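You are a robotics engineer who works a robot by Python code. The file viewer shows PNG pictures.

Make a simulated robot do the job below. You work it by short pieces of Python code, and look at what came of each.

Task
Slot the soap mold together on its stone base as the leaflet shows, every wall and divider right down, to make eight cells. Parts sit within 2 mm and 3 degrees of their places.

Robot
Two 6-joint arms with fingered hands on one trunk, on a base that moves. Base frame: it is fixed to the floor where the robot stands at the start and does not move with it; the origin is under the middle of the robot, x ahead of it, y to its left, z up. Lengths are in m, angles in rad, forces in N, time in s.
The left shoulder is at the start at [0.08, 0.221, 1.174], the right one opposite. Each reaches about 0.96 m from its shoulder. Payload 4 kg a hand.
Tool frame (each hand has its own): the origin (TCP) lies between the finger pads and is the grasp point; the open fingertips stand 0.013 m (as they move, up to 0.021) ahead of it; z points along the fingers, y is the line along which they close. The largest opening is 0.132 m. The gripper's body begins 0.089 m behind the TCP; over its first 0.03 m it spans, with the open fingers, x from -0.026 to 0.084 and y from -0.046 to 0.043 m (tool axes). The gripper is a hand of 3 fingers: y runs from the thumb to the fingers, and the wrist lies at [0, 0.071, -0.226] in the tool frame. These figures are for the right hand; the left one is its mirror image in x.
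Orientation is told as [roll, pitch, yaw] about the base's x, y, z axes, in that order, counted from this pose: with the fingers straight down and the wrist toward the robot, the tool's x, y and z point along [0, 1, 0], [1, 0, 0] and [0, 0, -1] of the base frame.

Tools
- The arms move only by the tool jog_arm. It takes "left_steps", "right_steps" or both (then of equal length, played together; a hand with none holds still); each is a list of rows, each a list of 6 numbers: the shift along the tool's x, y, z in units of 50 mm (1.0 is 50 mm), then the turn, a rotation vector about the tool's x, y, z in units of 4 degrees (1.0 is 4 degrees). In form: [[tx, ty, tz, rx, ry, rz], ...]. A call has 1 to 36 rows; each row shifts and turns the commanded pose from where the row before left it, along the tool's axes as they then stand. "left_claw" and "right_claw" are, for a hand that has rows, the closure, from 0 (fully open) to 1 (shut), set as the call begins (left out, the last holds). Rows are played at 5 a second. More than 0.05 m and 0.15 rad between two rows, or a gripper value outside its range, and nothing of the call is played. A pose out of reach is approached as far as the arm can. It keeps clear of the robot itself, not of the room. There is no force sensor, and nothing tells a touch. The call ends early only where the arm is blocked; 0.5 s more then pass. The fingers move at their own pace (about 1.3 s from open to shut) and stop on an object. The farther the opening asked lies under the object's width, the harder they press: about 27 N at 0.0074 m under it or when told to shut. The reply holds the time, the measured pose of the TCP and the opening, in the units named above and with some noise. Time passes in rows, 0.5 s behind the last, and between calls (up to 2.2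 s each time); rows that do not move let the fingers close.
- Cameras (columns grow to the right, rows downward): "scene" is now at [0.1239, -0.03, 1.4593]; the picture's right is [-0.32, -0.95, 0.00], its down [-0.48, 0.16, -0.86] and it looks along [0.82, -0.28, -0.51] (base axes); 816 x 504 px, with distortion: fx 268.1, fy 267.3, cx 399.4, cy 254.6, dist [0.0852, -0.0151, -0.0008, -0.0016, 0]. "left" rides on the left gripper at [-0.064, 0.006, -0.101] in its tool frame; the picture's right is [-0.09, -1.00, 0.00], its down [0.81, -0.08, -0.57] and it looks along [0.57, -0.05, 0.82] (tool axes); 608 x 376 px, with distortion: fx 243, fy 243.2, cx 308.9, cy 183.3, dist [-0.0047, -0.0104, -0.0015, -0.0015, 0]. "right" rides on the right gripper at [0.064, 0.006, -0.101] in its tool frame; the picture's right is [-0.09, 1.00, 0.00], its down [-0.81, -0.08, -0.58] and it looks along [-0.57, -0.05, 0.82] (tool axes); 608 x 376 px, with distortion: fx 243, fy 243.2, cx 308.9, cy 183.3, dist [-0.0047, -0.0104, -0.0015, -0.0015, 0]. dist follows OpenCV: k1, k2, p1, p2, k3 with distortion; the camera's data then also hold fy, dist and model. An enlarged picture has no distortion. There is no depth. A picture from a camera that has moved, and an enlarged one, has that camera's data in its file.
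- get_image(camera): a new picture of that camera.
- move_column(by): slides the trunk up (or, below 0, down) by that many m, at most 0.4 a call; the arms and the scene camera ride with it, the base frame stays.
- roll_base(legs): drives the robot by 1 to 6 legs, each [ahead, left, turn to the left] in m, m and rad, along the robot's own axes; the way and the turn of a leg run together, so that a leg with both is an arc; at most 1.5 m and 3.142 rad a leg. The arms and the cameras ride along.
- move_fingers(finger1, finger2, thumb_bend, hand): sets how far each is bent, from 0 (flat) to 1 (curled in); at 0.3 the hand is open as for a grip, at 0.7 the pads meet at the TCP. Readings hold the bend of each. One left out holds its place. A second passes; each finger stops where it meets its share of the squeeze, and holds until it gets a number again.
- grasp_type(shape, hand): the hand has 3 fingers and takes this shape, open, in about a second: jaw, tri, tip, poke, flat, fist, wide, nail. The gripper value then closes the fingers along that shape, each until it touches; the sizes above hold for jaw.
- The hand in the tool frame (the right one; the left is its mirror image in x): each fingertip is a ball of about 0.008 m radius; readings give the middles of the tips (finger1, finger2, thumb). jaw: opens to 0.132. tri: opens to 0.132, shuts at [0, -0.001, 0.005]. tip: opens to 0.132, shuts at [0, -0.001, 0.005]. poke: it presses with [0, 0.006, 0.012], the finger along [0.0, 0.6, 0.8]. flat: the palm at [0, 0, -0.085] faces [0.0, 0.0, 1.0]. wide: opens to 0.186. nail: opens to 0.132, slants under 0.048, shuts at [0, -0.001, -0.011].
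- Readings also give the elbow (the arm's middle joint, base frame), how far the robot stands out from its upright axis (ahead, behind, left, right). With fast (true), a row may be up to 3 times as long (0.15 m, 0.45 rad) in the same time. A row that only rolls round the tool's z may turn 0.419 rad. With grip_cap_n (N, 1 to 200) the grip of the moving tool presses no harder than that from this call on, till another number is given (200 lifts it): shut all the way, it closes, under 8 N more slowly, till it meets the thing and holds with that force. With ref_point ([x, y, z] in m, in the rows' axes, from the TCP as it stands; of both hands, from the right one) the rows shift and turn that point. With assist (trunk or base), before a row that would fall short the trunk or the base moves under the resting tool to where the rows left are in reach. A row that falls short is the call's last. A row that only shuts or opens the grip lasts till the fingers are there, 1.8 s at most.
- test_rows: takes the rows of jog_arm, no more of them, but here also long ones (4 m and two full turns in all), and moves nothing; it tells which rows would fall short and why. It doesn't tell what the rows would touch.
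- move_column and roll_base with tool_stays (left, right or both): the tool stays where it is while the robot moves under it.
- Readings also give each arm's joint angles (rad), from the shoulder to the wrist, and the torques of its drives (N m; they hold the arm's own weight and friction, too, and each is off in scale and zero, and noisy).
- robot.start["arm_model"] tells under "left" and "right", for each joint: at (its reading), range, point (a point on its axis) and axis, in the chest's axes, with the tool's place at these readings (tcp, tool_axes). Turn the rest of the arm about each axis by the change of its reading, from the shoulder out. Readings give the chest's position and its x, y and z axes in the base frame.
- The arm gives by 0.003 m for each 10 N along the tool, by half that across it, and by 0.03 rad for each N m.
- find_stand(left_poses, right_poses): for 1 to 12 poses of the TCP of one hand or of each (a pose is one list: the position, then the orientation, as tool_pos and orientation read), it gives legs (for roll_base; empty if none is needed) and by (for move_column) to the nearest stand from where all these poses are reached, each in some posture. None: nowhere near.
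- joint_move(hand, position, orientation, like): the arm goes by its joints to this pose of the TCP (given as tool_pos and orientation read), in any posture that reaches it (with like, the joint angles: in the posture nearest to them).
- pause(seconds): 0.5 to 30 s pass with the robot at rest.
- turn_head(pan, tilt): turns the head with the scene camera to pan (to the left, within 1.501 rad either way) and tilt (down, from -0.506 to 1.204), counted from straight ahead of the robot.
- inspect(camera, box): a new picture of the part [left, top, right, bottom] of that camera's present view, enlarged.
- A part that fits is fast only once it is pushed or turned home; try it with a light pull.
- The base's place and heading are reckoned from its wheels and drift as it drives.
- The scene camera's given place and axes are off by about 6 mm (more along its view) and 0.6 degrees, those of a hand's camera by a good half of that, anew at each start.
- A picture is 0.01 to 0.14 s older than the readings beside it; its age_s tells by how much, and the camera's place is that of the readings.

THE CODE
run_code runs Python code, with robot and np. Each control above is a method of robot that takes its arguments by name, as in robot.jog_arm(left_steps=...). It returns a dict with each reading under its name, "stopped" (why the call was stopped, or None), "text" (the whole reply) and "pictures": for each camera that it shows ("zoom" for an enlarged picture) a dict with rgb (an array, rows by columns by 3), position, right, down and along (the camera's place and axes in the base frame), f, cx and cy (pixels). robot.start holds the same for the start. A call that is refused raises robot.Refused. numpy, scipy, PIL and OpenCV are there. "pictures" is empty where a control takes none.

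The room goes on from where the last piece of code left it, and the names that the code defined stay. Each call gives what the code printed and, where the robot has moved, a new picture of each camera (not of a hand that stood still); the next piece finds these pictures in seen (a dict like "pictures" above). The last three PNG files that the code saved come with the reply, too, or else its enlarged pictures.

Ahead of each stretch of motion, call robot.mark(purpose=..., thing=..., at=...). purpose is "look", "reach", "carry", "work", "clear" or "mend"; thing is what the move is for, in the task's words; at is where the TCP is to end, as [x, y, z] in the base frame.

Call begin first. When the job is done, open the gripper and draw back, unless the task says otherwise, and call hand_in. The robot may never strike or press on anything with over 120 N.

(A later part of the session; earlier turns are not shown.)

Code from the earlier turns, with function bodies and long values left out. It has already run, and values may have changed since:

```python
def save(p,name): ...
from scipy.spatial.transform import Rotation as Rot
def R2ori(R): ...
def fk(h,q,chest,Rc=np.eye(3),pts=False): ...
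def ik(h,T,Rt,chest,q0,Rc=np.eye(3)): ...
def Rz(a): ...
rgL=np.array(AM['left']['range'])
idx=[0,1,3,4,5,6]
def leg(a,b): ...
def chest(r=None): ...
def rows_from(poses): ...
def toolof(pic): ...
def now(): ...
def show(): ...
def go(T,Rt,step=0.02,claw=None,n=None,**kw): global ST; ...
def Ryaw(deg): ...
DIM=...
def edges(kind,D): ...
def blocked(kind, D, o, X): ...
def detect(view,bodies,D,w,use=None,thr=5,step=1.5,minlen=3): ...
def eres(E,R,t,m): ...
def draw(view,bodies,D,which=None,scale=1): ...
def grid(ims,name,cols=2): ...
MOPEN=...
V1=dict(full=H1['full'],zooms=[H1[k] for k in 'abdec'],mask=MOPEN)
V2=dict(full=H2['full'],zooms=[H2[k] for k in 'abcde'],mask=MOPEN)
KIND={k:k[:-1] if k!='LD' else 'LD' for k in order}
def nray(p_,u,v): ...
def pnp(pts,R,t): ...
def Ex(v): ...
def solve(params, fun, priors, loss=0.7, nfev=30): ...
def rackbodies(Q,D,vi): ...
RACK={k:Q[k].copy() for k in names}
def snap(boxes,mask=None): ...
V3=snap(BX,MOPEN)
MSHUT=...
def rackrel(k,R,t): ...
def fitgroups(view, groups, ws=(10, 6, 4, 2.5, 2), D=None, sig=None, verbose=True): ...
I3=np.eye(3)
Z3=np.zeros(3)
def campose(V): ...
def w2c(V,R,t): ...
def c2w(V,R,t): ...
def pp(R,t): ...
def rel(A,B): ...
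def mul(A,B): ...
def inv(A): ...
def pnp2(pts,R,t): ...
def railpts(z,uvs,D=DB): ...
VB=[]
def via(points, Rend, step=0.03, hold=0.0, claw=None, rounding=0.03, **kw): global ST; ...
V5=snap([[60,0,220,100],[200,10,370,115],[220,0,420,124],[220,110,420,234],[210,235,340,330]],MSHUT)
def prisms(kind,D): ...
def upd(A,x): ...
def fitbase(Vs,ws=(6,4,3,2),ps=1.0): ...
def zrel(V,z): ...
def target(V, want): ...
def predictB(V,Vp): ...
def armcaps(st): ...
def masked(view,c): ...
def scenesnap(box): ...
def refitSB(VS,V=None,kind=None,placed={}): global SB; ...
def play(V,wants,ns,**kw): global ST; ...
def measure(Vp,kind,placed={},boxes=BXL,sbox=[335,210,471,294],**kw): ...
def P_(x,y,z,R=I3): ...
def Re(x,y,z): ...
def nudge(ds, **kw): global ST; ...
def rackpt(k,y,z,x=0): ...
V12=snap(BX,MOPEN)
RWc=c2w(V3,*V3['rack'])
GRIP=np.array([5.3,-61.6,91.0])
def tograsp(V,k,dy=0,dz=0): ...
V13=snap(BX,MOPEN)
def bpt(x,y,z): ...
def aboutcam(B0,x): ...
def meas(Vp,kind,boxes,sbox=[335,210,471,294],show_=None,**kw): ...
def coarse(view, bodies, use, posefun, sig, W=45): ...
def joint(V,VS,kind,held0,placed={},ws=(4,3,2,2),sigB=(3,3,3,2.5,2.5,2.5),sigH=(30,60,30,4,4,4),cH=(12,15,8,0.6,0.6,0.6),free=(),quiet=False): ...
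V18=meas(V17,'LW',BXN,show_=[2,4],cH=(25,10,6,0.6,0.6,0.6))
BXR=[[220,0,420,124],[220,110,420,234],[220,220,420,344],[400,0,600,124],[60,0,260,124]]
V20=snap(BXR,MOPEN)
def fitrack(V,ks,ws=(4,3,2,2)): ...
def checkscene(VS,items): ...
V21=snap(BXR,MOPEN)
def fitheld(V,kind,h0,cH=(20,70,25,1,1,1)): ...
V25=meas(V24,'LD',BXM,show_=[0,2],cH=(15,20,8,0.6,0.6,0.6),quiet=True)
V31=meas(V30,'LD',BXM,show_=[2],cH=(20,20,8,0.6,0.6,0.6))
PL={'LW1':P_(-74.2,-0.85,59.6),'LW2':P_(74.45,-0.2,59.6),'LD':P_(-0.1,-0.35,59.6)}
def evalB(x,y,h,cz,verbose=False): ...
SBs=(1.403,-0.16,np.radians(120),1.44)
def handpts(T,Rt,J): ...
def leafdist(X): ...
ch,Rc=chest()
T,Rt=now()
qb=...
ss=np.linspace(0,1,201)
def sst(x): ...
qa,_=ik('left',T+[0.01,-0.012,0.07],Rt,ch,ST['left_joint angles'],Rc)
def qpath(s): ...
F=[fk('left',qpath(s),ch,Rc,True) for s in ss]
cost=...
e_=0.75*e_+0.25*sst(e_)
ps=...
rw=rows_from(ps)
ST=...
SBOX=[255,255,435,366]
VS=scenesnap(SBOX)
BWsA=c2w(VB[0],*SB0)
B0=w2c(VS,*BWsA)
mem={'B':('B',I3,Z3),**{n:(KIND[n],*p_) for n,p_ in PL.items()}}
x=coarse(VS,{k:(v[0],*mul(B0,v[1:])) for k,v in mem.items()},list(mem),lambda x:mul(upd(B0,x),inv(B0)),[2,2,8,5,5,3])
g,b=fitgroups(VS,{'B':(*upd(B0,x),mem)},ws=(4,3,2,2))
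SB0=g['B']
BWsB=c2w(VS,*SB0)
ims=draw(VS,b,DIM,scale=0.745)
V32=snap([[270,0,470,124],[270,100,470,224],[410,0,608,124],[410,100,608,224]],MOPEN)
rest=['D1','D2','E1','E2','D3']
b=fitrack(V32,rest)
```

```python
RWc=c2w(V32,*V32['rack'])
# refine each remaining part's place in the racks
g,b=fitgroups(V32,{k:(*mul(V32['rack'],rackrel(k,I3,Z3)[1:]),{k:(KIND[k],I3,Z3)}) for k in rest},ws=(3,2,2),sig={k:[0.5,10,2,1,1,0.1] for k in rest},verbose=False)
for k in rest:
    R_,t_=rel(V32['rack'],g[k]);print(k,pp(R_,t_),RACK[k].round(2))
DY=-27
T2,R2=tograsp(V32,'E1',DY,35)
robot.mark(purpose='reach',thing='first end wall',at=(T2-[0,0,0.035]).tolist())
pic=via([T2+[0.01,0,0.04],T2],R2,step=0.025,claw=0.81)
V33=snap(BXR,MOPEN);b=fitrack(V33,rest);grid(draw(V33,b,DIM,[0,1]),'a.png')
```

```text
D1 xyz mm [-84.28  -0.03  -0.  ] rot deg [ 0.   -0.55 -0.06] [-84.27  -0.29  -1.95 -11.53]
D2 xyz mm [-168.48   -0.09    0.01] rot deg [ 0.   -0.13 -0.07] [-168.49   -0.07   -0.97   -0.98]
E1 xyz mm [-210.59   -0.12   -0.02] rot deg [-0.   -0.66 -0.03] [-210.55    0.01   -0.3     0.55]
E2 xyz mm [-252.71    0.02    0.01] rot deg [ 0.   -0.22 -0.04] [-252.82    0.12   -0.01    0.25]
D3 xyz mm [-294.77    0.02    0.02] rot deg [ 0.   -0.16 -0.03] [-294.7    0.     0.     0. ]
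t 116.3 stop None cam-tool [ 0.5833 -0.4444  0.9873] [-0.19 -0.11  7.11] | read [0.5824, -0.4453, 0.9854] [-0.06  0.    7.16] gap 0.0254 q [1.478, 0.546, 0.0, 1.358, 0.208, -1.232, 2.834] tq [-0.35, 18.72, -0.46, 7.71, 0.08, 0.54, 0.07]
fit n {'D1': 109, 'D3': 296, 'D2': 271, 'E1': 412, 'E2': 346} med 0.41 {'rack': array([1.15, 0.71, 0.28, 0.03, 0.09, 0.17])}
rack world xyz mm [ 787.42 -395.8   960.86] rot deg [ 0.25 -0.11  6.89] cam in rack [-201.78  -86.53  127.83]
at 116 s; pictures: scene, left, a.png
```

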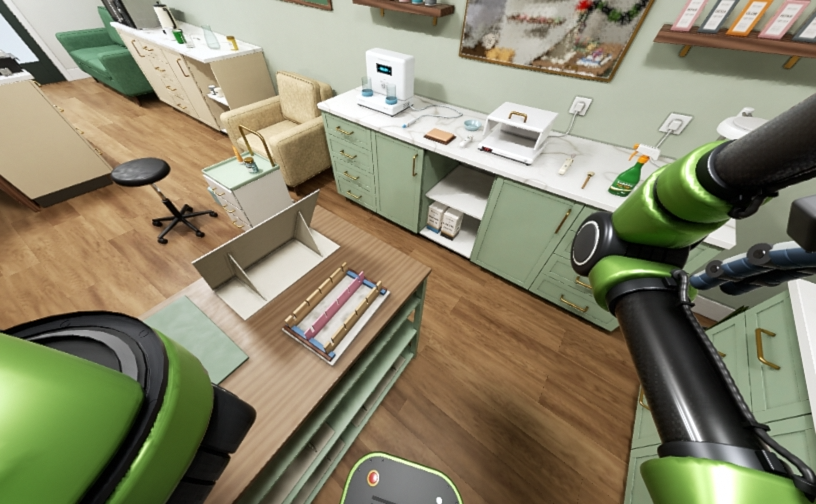

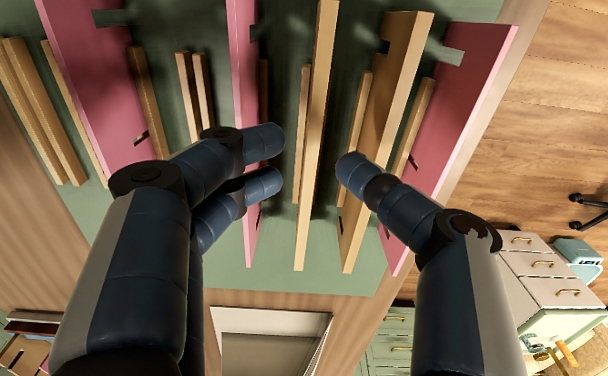

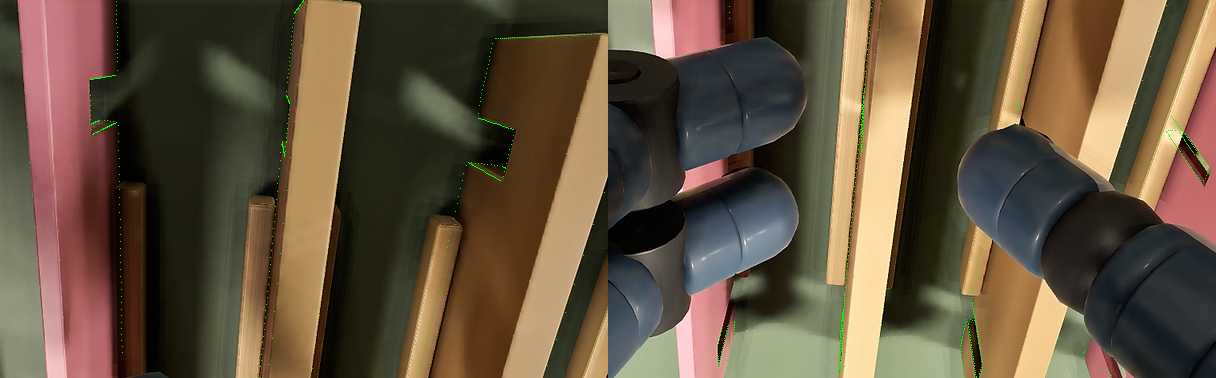

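```python
vs=[V1,V2,V3,V12,V13,V20,V21,V32,V33]
A=[];bb=[]
for V in vs:
    c=inv(V['rack'])[1];row=np.zeros((3,7));Rr_=Rz(np.radians(7.05));row[:,:3]=np.eye(3)*(V not in ()) if not any(V is x for x in (V32,V33)) else 0
    if any(V is x for x in (V32,V33)): row[:,3:6]=np.eye(3)
    row[:,6]=Rr_@c;A.append(row);bb.append(V['full']['position'])
sol=np.linalg.lstsq(np.concatenate(A),np.concatenate(bb),rcond=None)[0];print(sol,((np.concatenate(A)@sol-np.concatenate(bb))*1000).round(1).reshape(-1,3))
SC=1.023
def w2c(V,R,t): cR,cp=campose(V);return cR.T@R,cR.T@(t-cp)/SC
def c2w(V,R,t): cR,cp=campose(V);return cR@R,cp+cR@t*SC
def tograsp(V,k,dy=0,dz=0):
    T,Rt=toolof(V['full']);c=inv(V['rack'])[1]*1000;d=GRIP+[RACK[k][0],dy,dz]-c
    Rk=c2w(V,*V['rack'])[0];yaw=np.degrees(Rot.from_matrix(Rk).as_euler('xyz')[2])
    return T+Rk@d/1000*SC,Ryaw(yaw)
for V in (V3,V21,V32,V33): print(pp(*c2w(V,*V['rack'])))
for V in (V5,V18,V25,V31): print(pp(*c2w(V,*V['B'])))
RWc=c2w(V33,*V33['rack'])
T2,R2=tograsp(V33,'E1',DY)
pic=go(T2,R2,step=0.012)
V34=snap(BXR,MOPEN);b=fitrack(V34,rest)
ST=robot.jog_arm(left_steps=[[0]*6],left_claw=1.0);pic=show();print(ST['left_fingertips'])
V35=snap(BXR,MSHUT)
def ingrip(V,Vp,k,others):
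    h0=mul(Vp['rack'],P_(RACK[k][0],0,0));gs={'held':(*h0,{'h':(KIND[k],I3,Z3)})}
    if others: gs['rack']=(*Vp['rack'],{n:rackrel(n,I3,Z3) for n in others})
    g,b=fitgroups(V,gs,sig={'held':[10,10,10,3,2,1],'rack':[3,3,3,1,1,1]});V['held']=g['held'];V['rack']=g.get('rack',Vp['rack'])
    print('held rel rack',pp(*rel(V['rack'],V['held'])));return b
b=ingrip(V35,V34,'E1',['D2','E2','D3'])
grid(draw(V35,b,DIM,[0,2]),'a.png')
```

```text
[ 0.7923 -0.3939  0.956   0.7928 -0.3937  0.9559  1.0252] [[-0.7 -0.8  0.5]
 [ 0.9  0.6  0.3]
 [ 0.5  0.6 -0.2]
 [-0.2 -0.1 -0.7]
 [-1.3  1.   1.6]
 [ 0.6 -0.8 -0.1]
 [ 0.3 -0.5 -1.4]
 [-1.1  0.6  0.9]
 [ 1.1 -0.6 -0.9]]
xyz mm [ 791.44 -393.81  956.92] rot deg [0.51 0.13 7.06]
xyz mm [ 791.24 -392.96  957.45] rot deg [0.28 0.21 7.12]
xyz mm [ 793.23 -392.55  956.2 ] rot deg [0.5  0.1  6.95]
xyz mm [ 791.8  -393.25  957.93] rot deg [ 0.25 -0.11  6.89]
xyz mm [859.98 114.38 904.41] rot deg [ 0.5  -0.02 11.3 ]
xyz mm [858.54 114.25 903.4 ] rot deg [ 0.69 -0.09 11.39]
xyz mm [860.22 114.73 904.83] rot deg [ 0.52 -0.   11.33]
xyz mm [858.99 115.33 903.51] rot deg [ 0.56  0.07 11.31]
t 118.3 stop None cam-tool [ 0.5818 -0.4471  0.9497] [0.14 0.25 6.61] | read [0.5806, -0.4477, 0.9492] [0.17 0.34 6.65] gap 0.0254 q [1.484, 0.532, 0.0, 1.267, 0.232, -1.129, 2.796] tq [-0.54, 18.46, -0.37, 8.24, 0.05, 0.38, 0.07]
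fit n {'D1': 8, 'D3': 224, 'D2': 150, 'E1': 383, 'E2': 310} med 0.38 {'rack': array([1.05, 0.86, 0.32, 0.04, 0.11, 0.21])}
rack world xyz mm [ 792.61 -394.12  957.45] rot deg [ 0.46 -0.02  6.81] cam in rack [-204.21  -88.77   91.17]
t 120.0 stop None cam-tool [ 0.582  -0.4471  0.9495] [0.12 0.15 6.6 ] | read [0.581, -0.4472, 0.9493] [0.17 0.29 6.82] gap 0.0047 q [1.484, 0.532, 0.0, 1.267, 0.23, -1.133, 2.798] tq [-0.14, 20.59, -0.41, 8.4, 0.22, 0.86, 0.03]
[[-0.0124, 0.008, 0.005], [0.0116, 0.0081, 0.0049], [-0.0002, -0.0111, 0.0022]]
fit n {'D2': 278, 'h': 295, 'E2': 299, 'D3': 163} med 0.4 {'held': array([6.07, 1.63, 0.77, 0.07, 0.37, 0.53]), 'rack': array([0.98, 1.3 , 0.38, 0.06, 0.11, 0.29])}
held rel rack xyz mm [-211.49   -2.19    0.84] rot deg [ 0.16 -0.72  0.12]
at 120 s; pictures: scene, left, a.png
```

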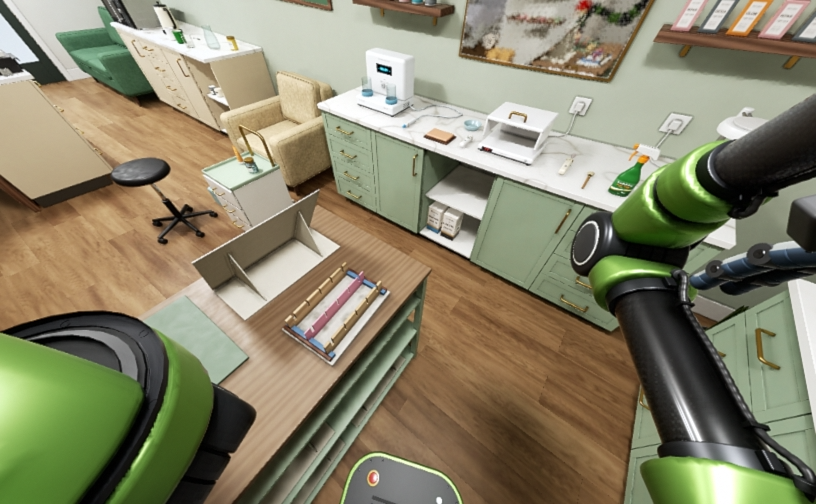

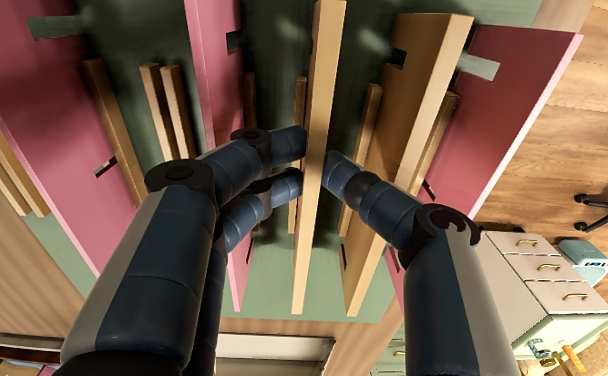

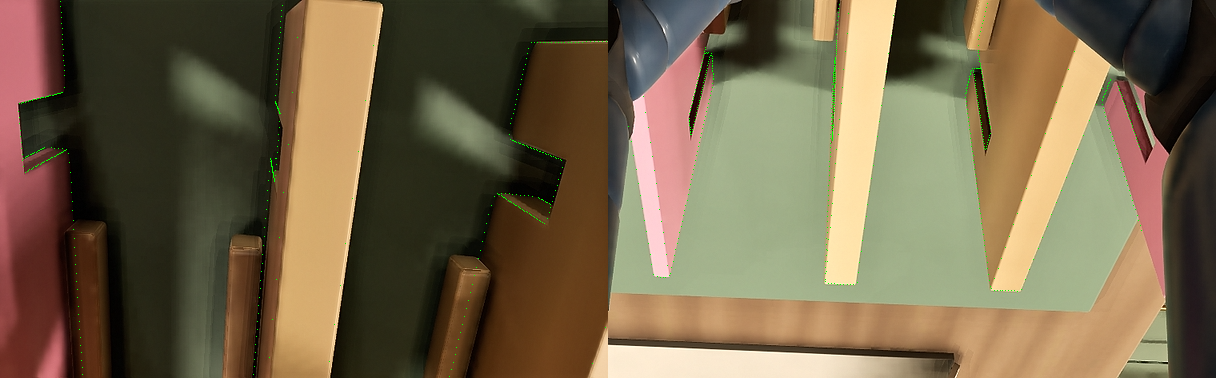

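```python
SC=1.025
dB_=BWsB[1]-BWsA[1];print(dB_)
BW=(Rot.from_matrix([c2w(V,*V['B'])[0] for V in (V5,V18,V25,V31)]).mean().as_matrix(),np.array([0.8600,0.1150,0.9038]))
RC=Re(0,0,-90)
def PC(x,y,z,R=I3): return (R@RC,np.array([x,y,z])/1000)
def bpt(x,y,z): return BW[1]+Rz(np.radians(11.3))@np.array([x,y,z])/1000*SC
def carry(V,y,lean,name):
    T,Rt=now();Vv=dict(V);Vv['B']=w2c(V,*BW);Vv['held']=mul(V['held'],(Re(0,lean,0),Z3))
    T2,R2=target(Vv,PC(0,y,136));print(T2,np.degrees(R2ori(R2)))
    pts=[T+[0,0,0.09],np.array([0.80,-0.30,1.05]),T2+[0.005,-0.03,0.02],T2]
    txt,ps=via(pts,R2,hold=0.1,step=0.028,rounding=0.035,test=True);print(txt.split('\n')[0],len(ps))
    assert txt.startswith('every row')
    ch,Rc=chest();q=np.array(ST['left_joint angles']);mg=[];ld=[]
    for T_,R_ in ps:
        q,e=ik('left',T_,R_,ch,q,Rc);mg.append(np.minimum(q-rgL[:,0],rgL[:,1]-q)[idx].min());ld.append(leafdist(handpts(*fk('left',q,ch,Rc,True))))
    print('margin',min(mg),'leaf',min(ld));assert min(ld)>0.06
    robot.mark(purpose='carry',thing=name,at=(T2-[0,0,0.078]).tolist())
    return via(pts,R2,hold=0.1,step=0.028,rounding=0.035),Vv['held']
V35['held']=mul(V34['rack'],P_(-211.4,0,0.3))
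pic,h0=carry(V35,107.5,4,'first end wall')
```

```text
[0.0032 0.0049 0.0022]
[0.8115 0.2151 1.0368] [ -0.2956  -3.1597 -78.8694]
every row is in reach 32
margin 0.14243835239968483 leaf 0.11586995558707884
t 127.4 stop None cam-tool [0.8093 0.2182 1.0353] [ -0.71  -3.19 -78.75] | read [0.8084, 0.2149, 1.0358] [ -0.63  -3.32 -78.78] gap 0.0048 q [0.241, 0.421, 0.0, 1.726, 0.321, -1.576, 2.667] tq [0.44, 17.11, -0.45, 7.2, 0.3, 0.41, -0.01]
at 127 s; pictures: scene, left
```

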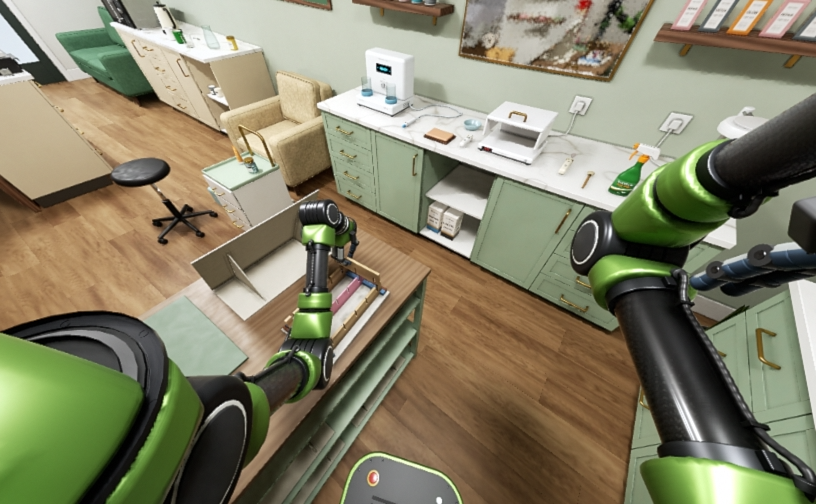

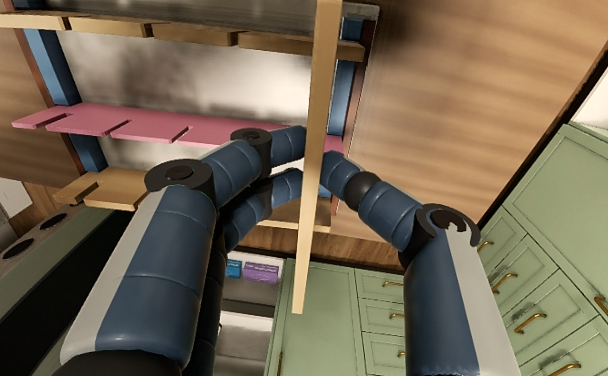

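```python
BXC=[[210,0,410,124],[220,110,420,234],[220,215,420,339],[10,0,220,130],[10,95,220,225]]
def measC(h0,kind,sbox=[300,235,420,310],boxes=BXC,prev=None,opened=False,show_=(0,2),**kw):
    V=snap(boxes,MOPEN if opened else MSHUT);VS=scenesnap(sbox)
    kw.setdefault('sigH',(30,80,30,2,2,2));kw.setdefault('cH',(12,25,12,0.8,0.8,0.6));kw.setdefault('sigB',(4,4,4,3,3,3))
    joint(V,VS,kind,h0,PL,**kw)
    HB=rel(V['B'],V['held']);e=Rot.from_matrix(HB[0]@RC.T).as_euler('xyz',degrees=True);print('cross rot (about xB,yB,z)',e.round(2),'slip',pp(*rel(h0,V['held'])))
    grid(draw(V,V['bods'][0],DIM,show_),'a.png');grid(draw(VS,V['bods'][1],DIM),'b.png',1);return V
V36=measC(h0,'E',show_=(0,1,2,3))
```

```text
n [{'LD': 545, 'h': 87, 'B': 724, 'LW2': 343, 'LW1': 520}, {'LD': 234, 'h': 157, 'B': 380, 'LW2': 293, 'LW1': 84}] med 0.23 dB [-9.6 -5.4 -2.4 -0.   4.  -1.7] sB [0.77 1.29 0.42 0.29 0.2  0.2 ] dS [-1.   0.8  0.6 -0.  -0.8  0. ]
   LW1 xyz mm [-74.35  -0.46  59.59] rot deg [ 0.   -0.08  0.01]
   LW2 xyz mm [74.26  0.34 59.51] rot deg [ 0.01 -0.09 -0.  ]
   LD xyz mm [-0.45  0.19 59.48] rot deg [ 0.01 -0.45  0.01]
HELD xyz mm [ -0.91 108.2  135.02] rot deg [ -1.42   1.82 -89.32] bottom ends [array([-95.38, 108.91,  77.38]), array([ 90.54, 111.27,  72.77])]
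cross rot (about xB,yB,z) [1.82 1.42 0.73] slip xyz mm [-0.15  1.04 -0.49] rot deg [-0.7   1.29  0.47]
at 127 s; pictures: a.png, b.png
```

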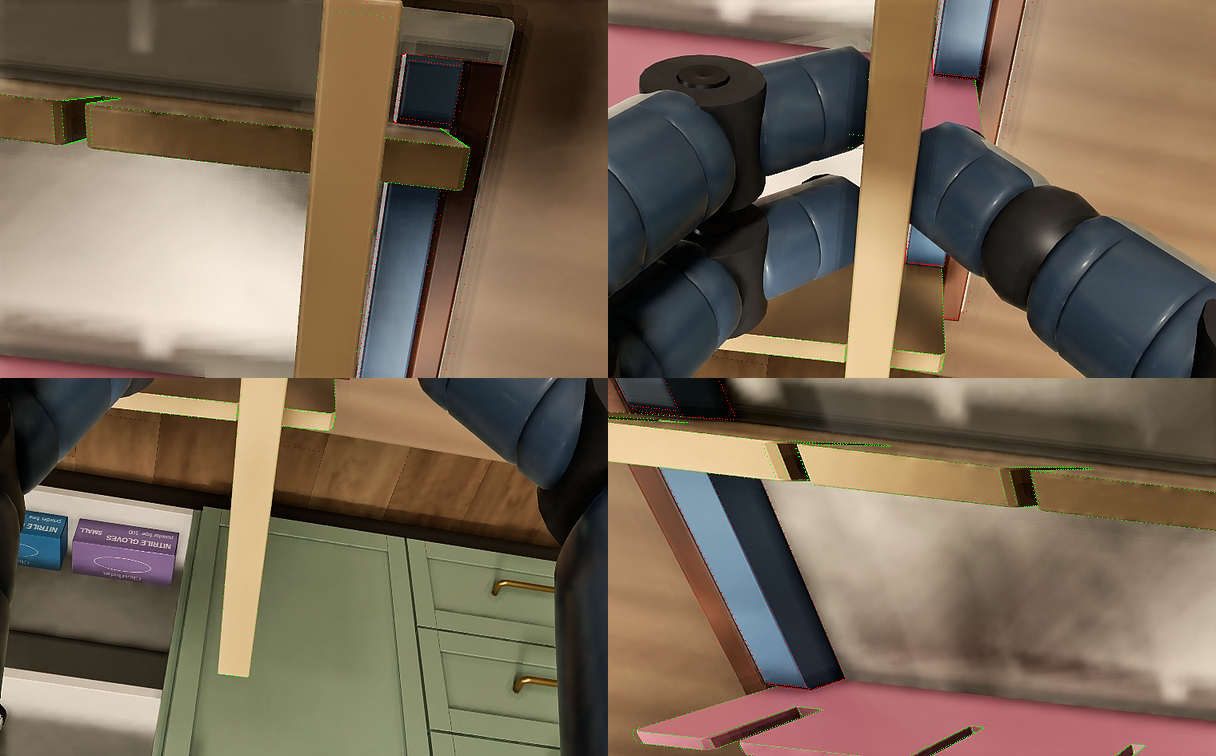

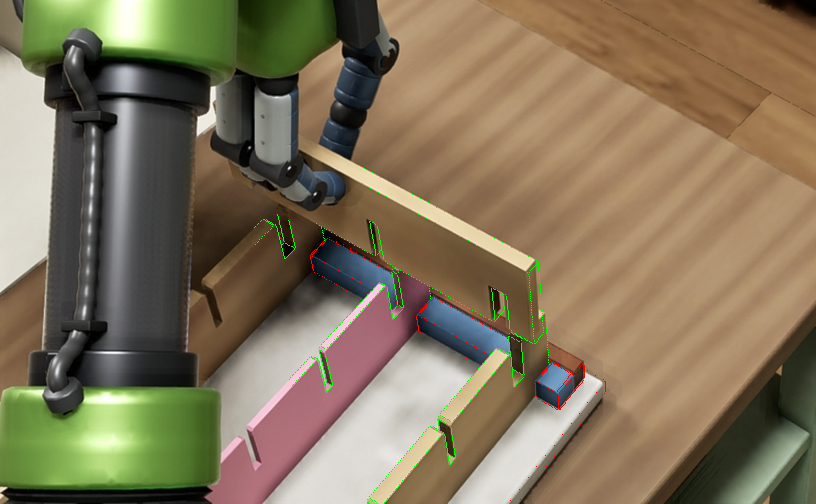

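```python
BW=c2w(V36,*V36['B'])
def samples(bodies,D,step=1.5):
    out=[]
    for n,(k,R,t) in bodies.items():
        E=edges(k,D);ln=np.linalg.norm(E[:,1]-E[:,0],axis=1)*1000;ei=[];ss=[]
        for i,l in enumerate(ln):
            m=int(np.clip(l/step,2,110 if n=='h' else 40)) if l>3 else 1
            if n=='h' and 3<l<10: m=8
            mg=min(0.5,0.9/l);ss+=list(np.linspace(mg,1-mg,m) if m>1 else [0.5]);ei+=[i]*m
        ei=np.array(ei);ss=np.array(ss);X=E[ei,0]+(E[ei,1]-E[ei,0])*ss[:,None];c=X@R.T+t;dr=(E[ei,1]-E[ei,0])@R.T
        ok=c[:,2]>0.03
        for n2,(k2,R2,t2) in bodies.items():
            ok[ok]&=~blocked(k2,D,-R2.T@t2,(c[ok]-t2)@R2)
        out.append((n,ei[ok],c[ok],dr[ok]/np.linalg.norm(dr[ok],axis=1)[:,None],ln[ei[ok]]))
    return out
def joint(V,VS,kind,held0,placed={},ws=(4,3,2,2),sigB=(3,3,3,2.5,2.5,2.5),sigH=(30,60,30,4,4,4),cH=(12,15,8,0.6,0.6,0.6),free=(),quiet=False):
    B0=w2c(V,*BW);E={k:edges(k,DIM) for k in('LW','LD','E','D','B')};Q={'B':np.zeros(6),'H':np.zeros(6),'S':np.zeros(6)}
    for n in placed: Q[n]=np.zeros(6)
    def poses(Q): return aboutcam(B0,Q['B']),(upd(held0,Q['H']) if kind else None)
    def bods(Q):
        B,H=poses(Q);o=[];S_=aboutcam(SB0,Q['S'])
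        for i,Bc_ in enumerate((B,S_)):
            d={'B':('B',*Bc_)}
            if kind: d['h']=(kind,*(H if i==0 else mul(S_,rel(B,H))))
            d.update({n:(KIND[n],*mul(Bc_,upd(p_,Q[n]))) for n,p_ in placed.items()});o.append(d)
        return o
    if kind: Q['H']=coarse(V,bods(Q)[0],['h'],lambda x:mul(upd(held0,x),inv(held0)),cH,W=60)
    Q['B']=coarse(V,bods(Q)[0],['B']+list(placed),lambda x:mul(aboutcam(B0,x),inv(B0)),np.array(sigB)*[0.7,0.7,0.7,1,1,1])
    sp={n:np.array([10,20,10,2,2,2.] if n in free else [0.5,6,1,0.3,0.3,0.1] if KIND[n][0]=='L' else [1,6,2,0.3,0.3,0.2]) for n in placed}
    def rnd(w,wS,useh=True):
        nonlocal Q
        b=bods(Q);ms=[detect(V,b[0],DIM,w),detect(VS,b[1],DIM,wS,use=None if useh else ['B']+list(placed)) if VS else {}]
        def fun(Q):
            b=bods(Q);return np.concatenate([eres(E[b[i][n][0]],*b[i][n][1:],m) for i in(0,1) for n,m in ms[i].items()])
        Q,sg,res=solve(Q,fun,lambda Q:np.concatenate([Q['B']/sigB,Q['H']/sigH,Q['S']/[2,2,1,1,1,0.7]]+[Q[n]/sp[n] for n in placed]),nfev=5)
        return ms,sg,res
    rnd(4,4,False);rnd(3,3,False)
    if kind and VS:
        # search the held part's weakly seen motions (lean; slide along the line of sight to its far end; pitch) in the scene picture
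        Hs=bods(Q)[1]['h'][1:];H=poses(Q)[1];cp=inv(H)[1];d=np.array([0,0.093,0])-cp;d/=np.linalg.norm(d);en=np.array([0,0.093,0])
        def mv(x):
            dR=Ex(np.array([x[2],x[0],0])/1000);return (dR,en-dR@en+d*x[1]/1000)
        x=coarse(VS,bods(Q)[1],['h'],lambda x:mul(mul(Hs,mv(x)),inv(Hs)),[30,1.2,6])
        R_,t_=rel(held0,mul(H,mv(x)));Q['H']=np.r_[Rot.from_matrix(R_).as_rotvec(),t_]*1000
    for w,wS in((7,3),(4,3),(3,2),(2,2)): ms,sg,res=rnd(w,wS)
    V['B'],V['held']=poses(Q);V['bods']=bods(Q);V['VS']=VS;V['placed']={n:upd(p_,Q[n]) for n,p_ in placed.items()}
    print('n',[{n:len(m[0]) for n,m in x.items()} for x in ms],'med %.2f'%np.median(np.abs(res)),'dB',Q['B'].round(1),'sH',sg['H'].round(2),'dS',Q['S'].round(1))
    if not quiet:
        for n in placed: print('  ',n,pp(*V['placed'][n]))
    if kind:
        HB=rel(V['B'],V['held']);hl=DIM['L' if kind[0]=='L' else 'q']/(2000 if kind[0]=='L' else 1000)
        print('HELD',(HB[1]*1000).round(2),'bottom at slots',[(1000*(HB[1]+HB[0]@np.array([0,s*hl,-0.06]))).round(2) for s in(-1,1)]);return HB
VS=V36['VS']
HB=joint(V36,VS,'E',V36['held'],PL,sigH=(30,80,30,2,2,2),cH=(8,10,6,0.5,0.5,0.5));print(Rot.from_matrix(HB[0]@RC.T).as_euler('xyz',degrees=True))
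z=scenesnap([335,250,403,302]);grid(draw(z,V36['bods'][1],DIM),'b.png',1);grid(draw(V36,V36['bods'][0],DIM,[0,2]),'a.png')
```

```text
n [{'LD': 547, 'h': 236, 'B': 716, 'LW2': 348, 'LW1': 528}, {'LD': 236, 'h': 391, 'B': 381, 'LW2': 299, 'LW1': 84}] med 0.22 dB [-1.1 -1.4 -0.2 -0.3  0.3 -0.3] sH [4.24 5.1  0.49 0.03 0.36 0.3 ] dS [-0.8  0.6  0.7 -0.2 -1.  -0.1]
   LW1 xyz mm [-74.3   -0.52  59.58] rot deg [0.01 0.02 0.01]
   LW2 xyz mm [74.3   0.31 59.51] rot deg [ 0.02 -0.09 -0.02]
   LD xyz mm [-0.41  0.15 59.49] rot deg [ 0.01 -0.43  0.  ]
HELD [ -2.33 108.02 135.96] bottom at slots [array([-78.34, 108.63,  78.02]), array([ 70.39, 110.49,  74.  ])]
[1.4851 1.5481 0.717 ]
at 127 s; pictures: b.png, a.png
```

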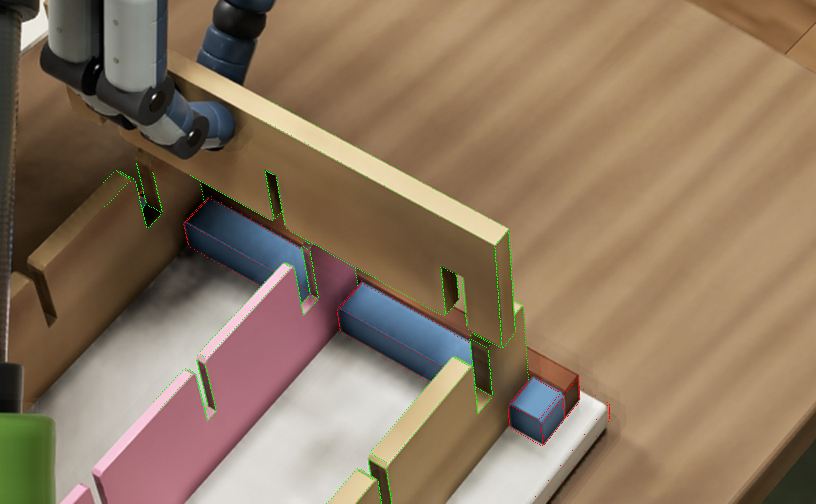

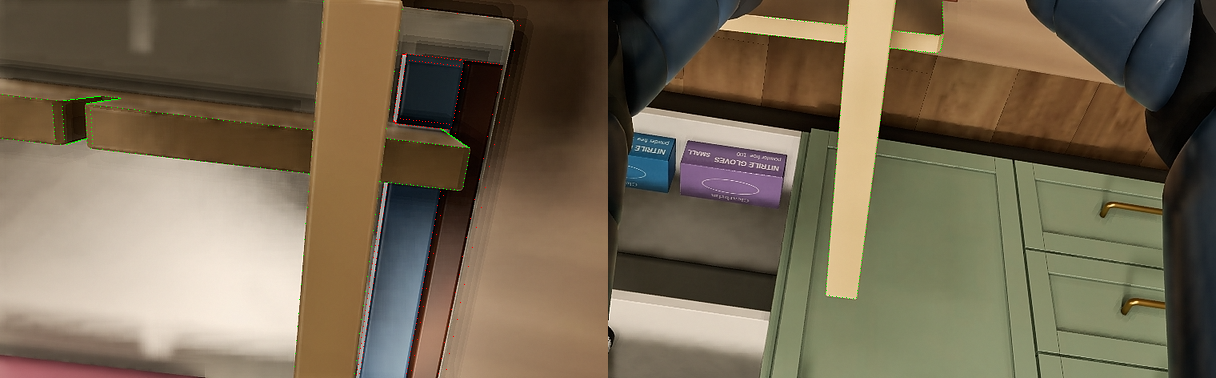

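```python
PL={'LW1':P_(-74.3,-0.5,59.6),'LW2':P_(74.35,0.3,59.6),'LD':P_(-0.3,0.1,59.6,Re(0,-0.3,0))}
Ry=Re(0,0,0.3)
pic=play(V36,[PC(-0.1,107.95,129,Ry),PC(-0.1,107.95,123,Ry)],[3,2])
V37=measC(V36['held'],'E',sbox=[322,248,412,312],cH=(8,10,6,0.5,0.5,0.5))
```

```text
t 128.7 stop None cam-tool [0.8113 0.2178 1.0232] [  1.    -4.88 -79.38] | read [0.8128, 0.216, 1.0232] [  1.03  -4.98 -79.35] gap 0.0049 q [0.241, 0.426, 0.0, 1.681, 0.333, -1.576, 2.665] tq [0.03, 16.84, -0.54, 7.32, 0.22, 0.45, 0.01]
n [{'LD': 542, 'h': 235, 'B': 690, 'LW2': 344, 'LW1': 490}, {'LD': 209, 'h': 392, 'B': 302, 'LW2': 306, 'LW1': 57}] med 0.22 dB [-2.  -1.  -0.1 -1.6 -0.1  0.7] sH [4.2  4.76 0.5  0.03 0.35 0.29] dS [-1.   0.5  0.6  0.  -1.1 -0. ]
   LW1 xyz mm [-74.36  -0.45  59.58] rot deg [ 0.   -0.03  0.02]
   LW2 xyz mm [74.17  0.5  59.49] rot deg [ 0.01 -0.11 -0.01]
   LD xyz mm [-0.53  0.28 59.5 ] rot deg [ 0.01 -0.59  0.01]
HELD [  0.47 107.73 124.01] bottom at slots [array([-73.79, 107.56,  63.83]), array([ 75.01, 108.12,  64.19])]
cross rot (about xB,yB,z) [ 0.1  -0.14  0.21] slip xyz mm [-0.   -0.11  0.11] rot deg [-0.02  0.28  0.01]
at 129 s; pictures: scene, left, a.png, b.png
```

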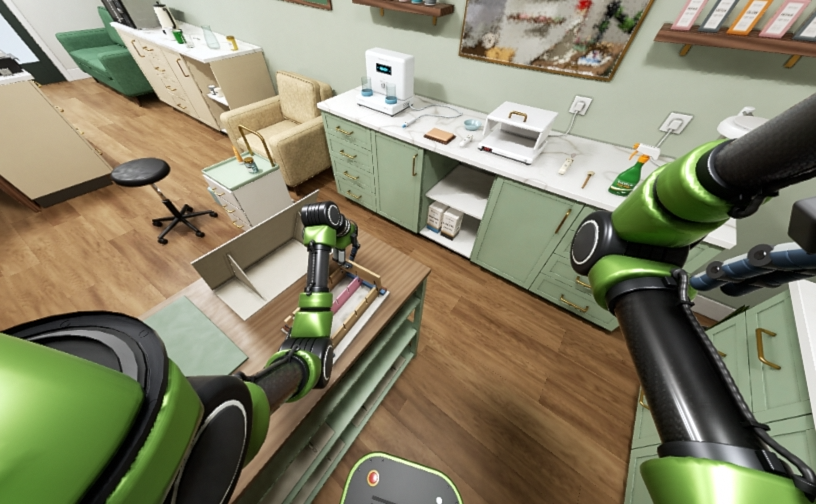

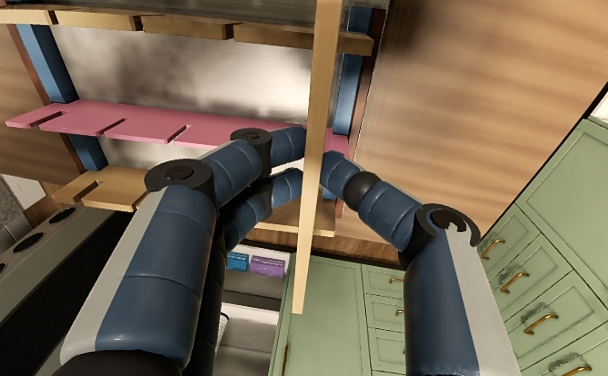

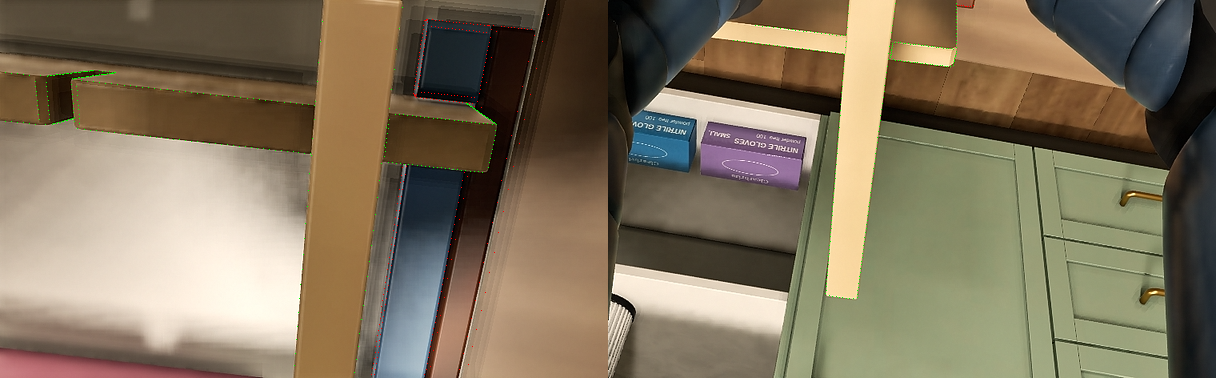

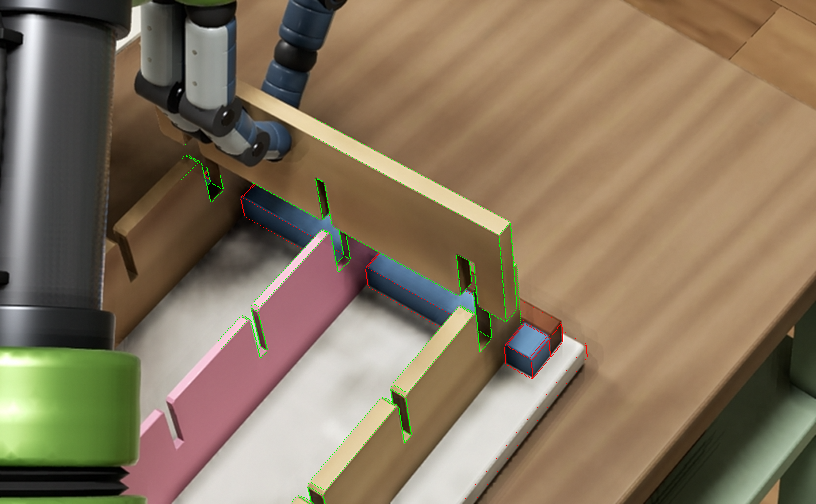

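```python
Ry=Re(0,0,0.33)
pic=play(V37,[PC(-0.1,108.0,121,Ry),PC(-0.1,108.0,93.5,Ry)],[1,6])
V38=measC(V37['held'],'E',sbox=[322,248,412,312],cH=(12,10,6,0.5,0.5,0.5))
```

```text
t 130.5 stop None cam-tool [0.8117 0.2166 0.9902] [  0.97  -4.85 -79.3 ] | read [0.8103, 0.2172, 0.9913] [  1.03  -4.87 -79.35] gap 0.0049 q [0.241, 0.394, 0.0, 1.632, 0.335, -1.501, 2.637] tq [0.13, 16.1, -0.4, 7.53, 0.24, 0.43, -0.03]
n [{'LD': 281, 'h': 234, 'B': 658, 'LW2': 263, 'LW1': 430}, {'LD': 198, 'h': 318, 'B': 162, 'LW2': 283}] med 0.22 dB [-2.3 -2.   0.8 -1.5 -1.6 -0.9] sH [4.42 5.48 0.5  0.03 0.37 0.31] dS [-1.2  0.4  0.6 -0.  -0.9  0. ]
   LW1 xyz mm [-74.3   -0.53  59.6 ] rot deg [0.   0.05 0.01]
   LW2 xyz mm [74.21  0.4  59.52] rot deg [-0.   -0.12  0.04]
   LD xyz mm [-0.52  0.08 59.53] rot deg [ 0.   -0.5   0.01]
HELD [  0.31 108.17  93.07] bottom at slots [array([-74.26, 108.15,  33.28]), array([ 74.54, 108.67,  32.87])]
cross rot (about xB,yB,z) [0.23 0.16 0.2 ] slip xyz mm [-0.15 -0.01 -0.25] rot deg [-0.2   0.08 -0.03]
at 131 s; pictures: scene, left, a.png, b.png
```

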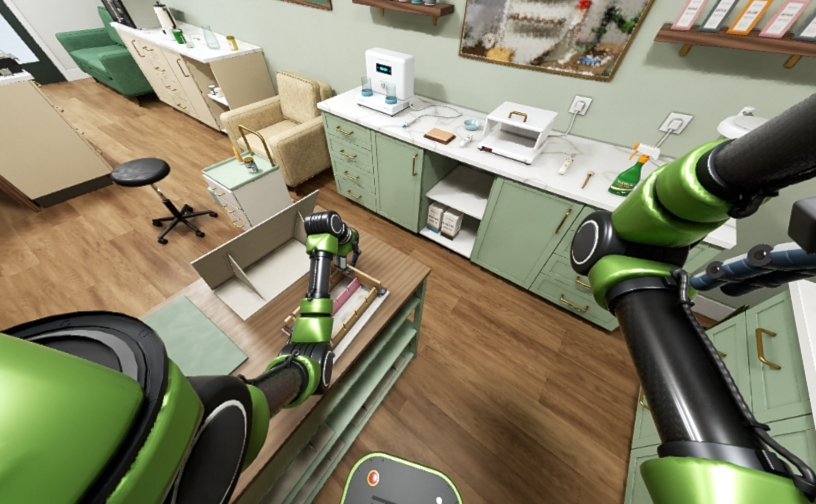

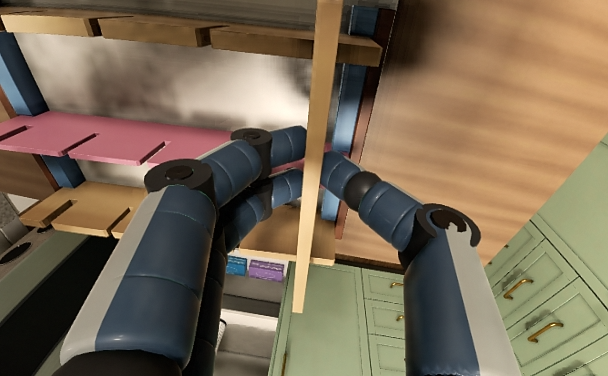

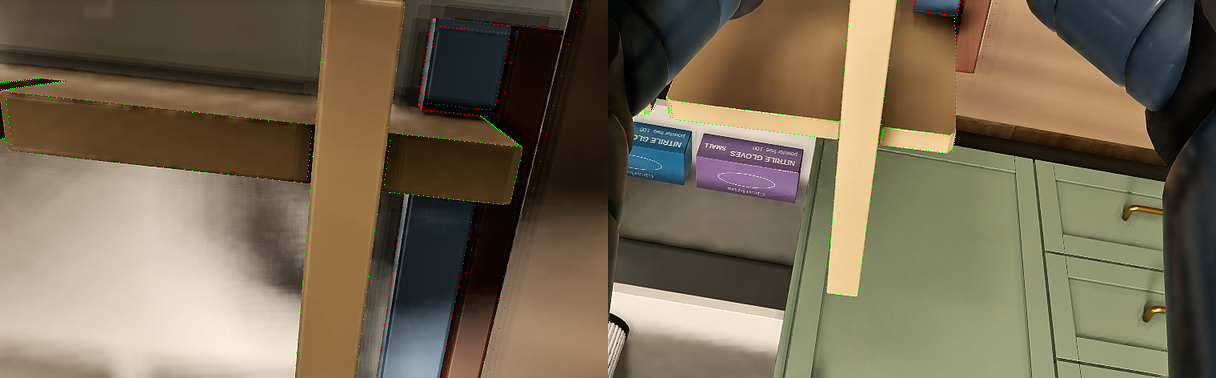

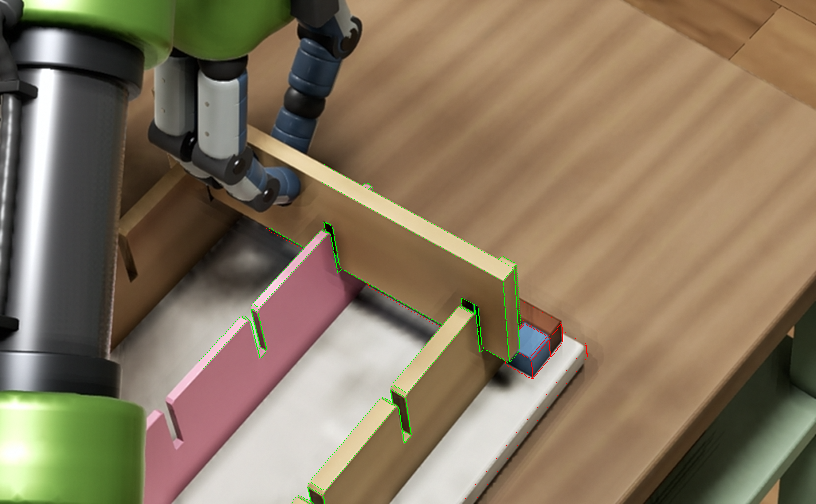

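```python
robot.mark(purpose='work',thing='first end wall',at=(now()[0]-[0,0,0.034]).tolist())
pic=nudge([(-0.15,-0.2,-1.5),(0,0,-2),(0,0,-2.5),(0,0,-3),(0,0,-3)])
V39=measC(V38['held'],'E',sbox=[322,248,412,312],cH=(20,10,6,0.5,0.5,0.5),quiet=True,show_=(2,))
```

```text
t 131.9 stop None cam-tool [0.8115 0.2172 0.9788] [  0.94  -4.93 -79.31] | read [0.8107, 0.2167, 0.9788] [  1.03  -4.98 -79.35] gap 0.0049 q [0.241, 0.384, 0.0, 1.609, 0.335, -1.47, 2.627] tq [0.05, 15.82, -0.37, 7.59, 0.25, 0.45, 0.0]
n [{'LD': 221, 'h': 234, 'B': 539, 'LW2': 244, 'LW1': 385}, {'LD': 219, 'h': 289, 'B': 116, 'LW2': 289}] med 0.18 dB [-2.7 -1.2  0.5 -1.4 -1.   0.2] sH [4.46 5.98 0.49 0.03 0.37 0.33] dS [-1.5  0.3  0.6 -0.  -0.7  0. ]
HELD [  0.22 108.16  80.86] bottom at slots [array([-74.65, 108.02,  21.45]), array([ 74.15, 108.32,  20.28])]
cross rot (about xB,yB,z) [0.01 0.45 0.12] slip xyz mm [ 0.01  0.11 -0.05] rot deg [-0.3  -0.16 -0.09]
at 132 s; pictures: scene, left, a.png, b.png
```

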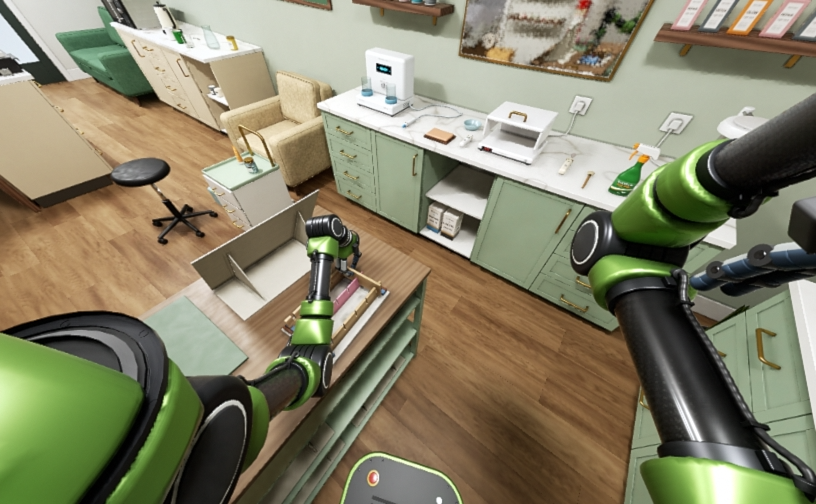

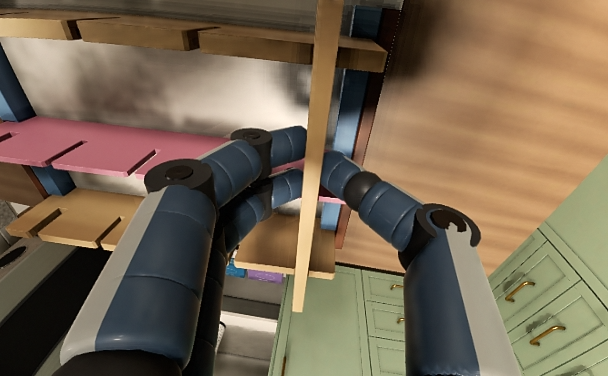

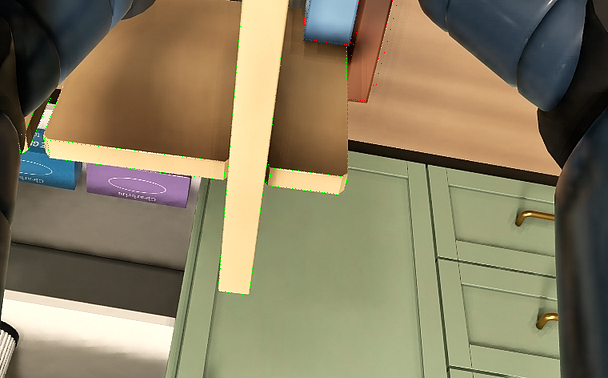

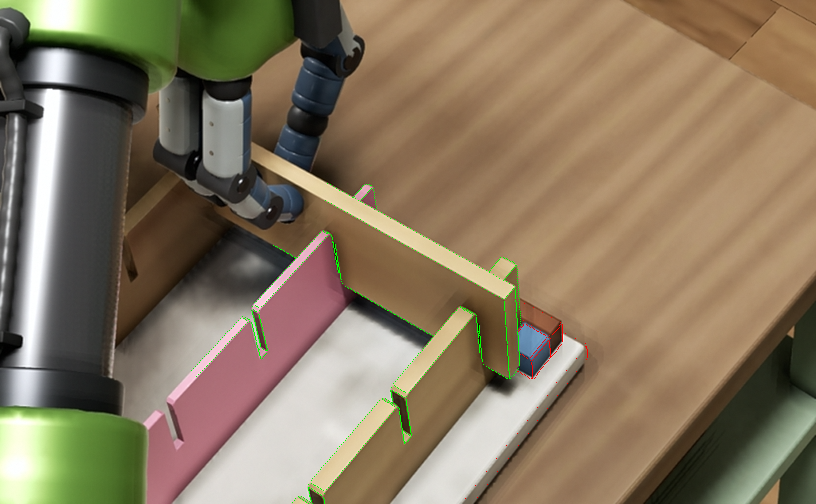

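```python
def nudge(ds,**kw):
    global ST
    T,Rt=now();ST=robot.jog_arm(left_steps=[[*(Rt.T@Rz(np.radians(11.3))@np.array(d,float)/50).tolist(),0,0,0] for d in ds],**kw);return show()
pic=nudge([(0,-0.1,-4),(0,0,-5),(0,0,-5),(0,0,-4),(0,0,-3),(0,0,-2)])
V40=measC(V39['held'],'E',sbox=[322,248,412,312],cH=(20,10,6,0.5,0.5,0.5),show_=(2,))
```

```text
t 133.3 stop None cam-tool [0.8107 0.2169 0.9583] [  1.01  -4.8  -79.38] | read [0.812, 0.2153, 0.9582] [  1.03  -4.87 -79.35] gap 0.0049 q [0.241, 0.368, 0.0, 1.569, 0.339, -1.417, 2.608] tq [0.06, 14.46, -0.52, 6.82, 0.25, 0.44, -0.01]
n [{'LD': 318, 'h': 234, 'B': 341, 'LW2': 240, 'LW1': 344}, {'LD': 226, 'h': 237, 'B': 131, 'LW2': 302}] med 0.17 dB [ 1.9 -3.1 -0.1 -2.6 -1.5  1.2] sH [ 4.68 15.38  0.51  0.03  0.43  0.37] dS [-1.5  0.4  0.4 -0.  -0.7  0. ]
   LW1 xyz mm [-74.28  -0.46  59.59] rot deg [0.   0.01 0.01]
   LW2 xyz mm [74.31  0.27 59.53] rot deg [-0.01 -0.1   0.01]
   LD xyz mm [-0.17 -0.09 59.59] rot deg [ 0.01 -0.43 -0.02]
HELD [  0.24 108.03  59.74] bottom at slots [array([-74.3 , 107.6 ,  -0.09]), array([ 74.5 , 108.  ,  -0.43])]
cross rot (about xB,yB,z) [-0.22  0.13  0.16] slip xyz mm [-0.01 -0.03  0.08] rot deg [ 0.35 -0.1   0.06]
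at 133 s; pictures: scene, left, a.png, b.png
```

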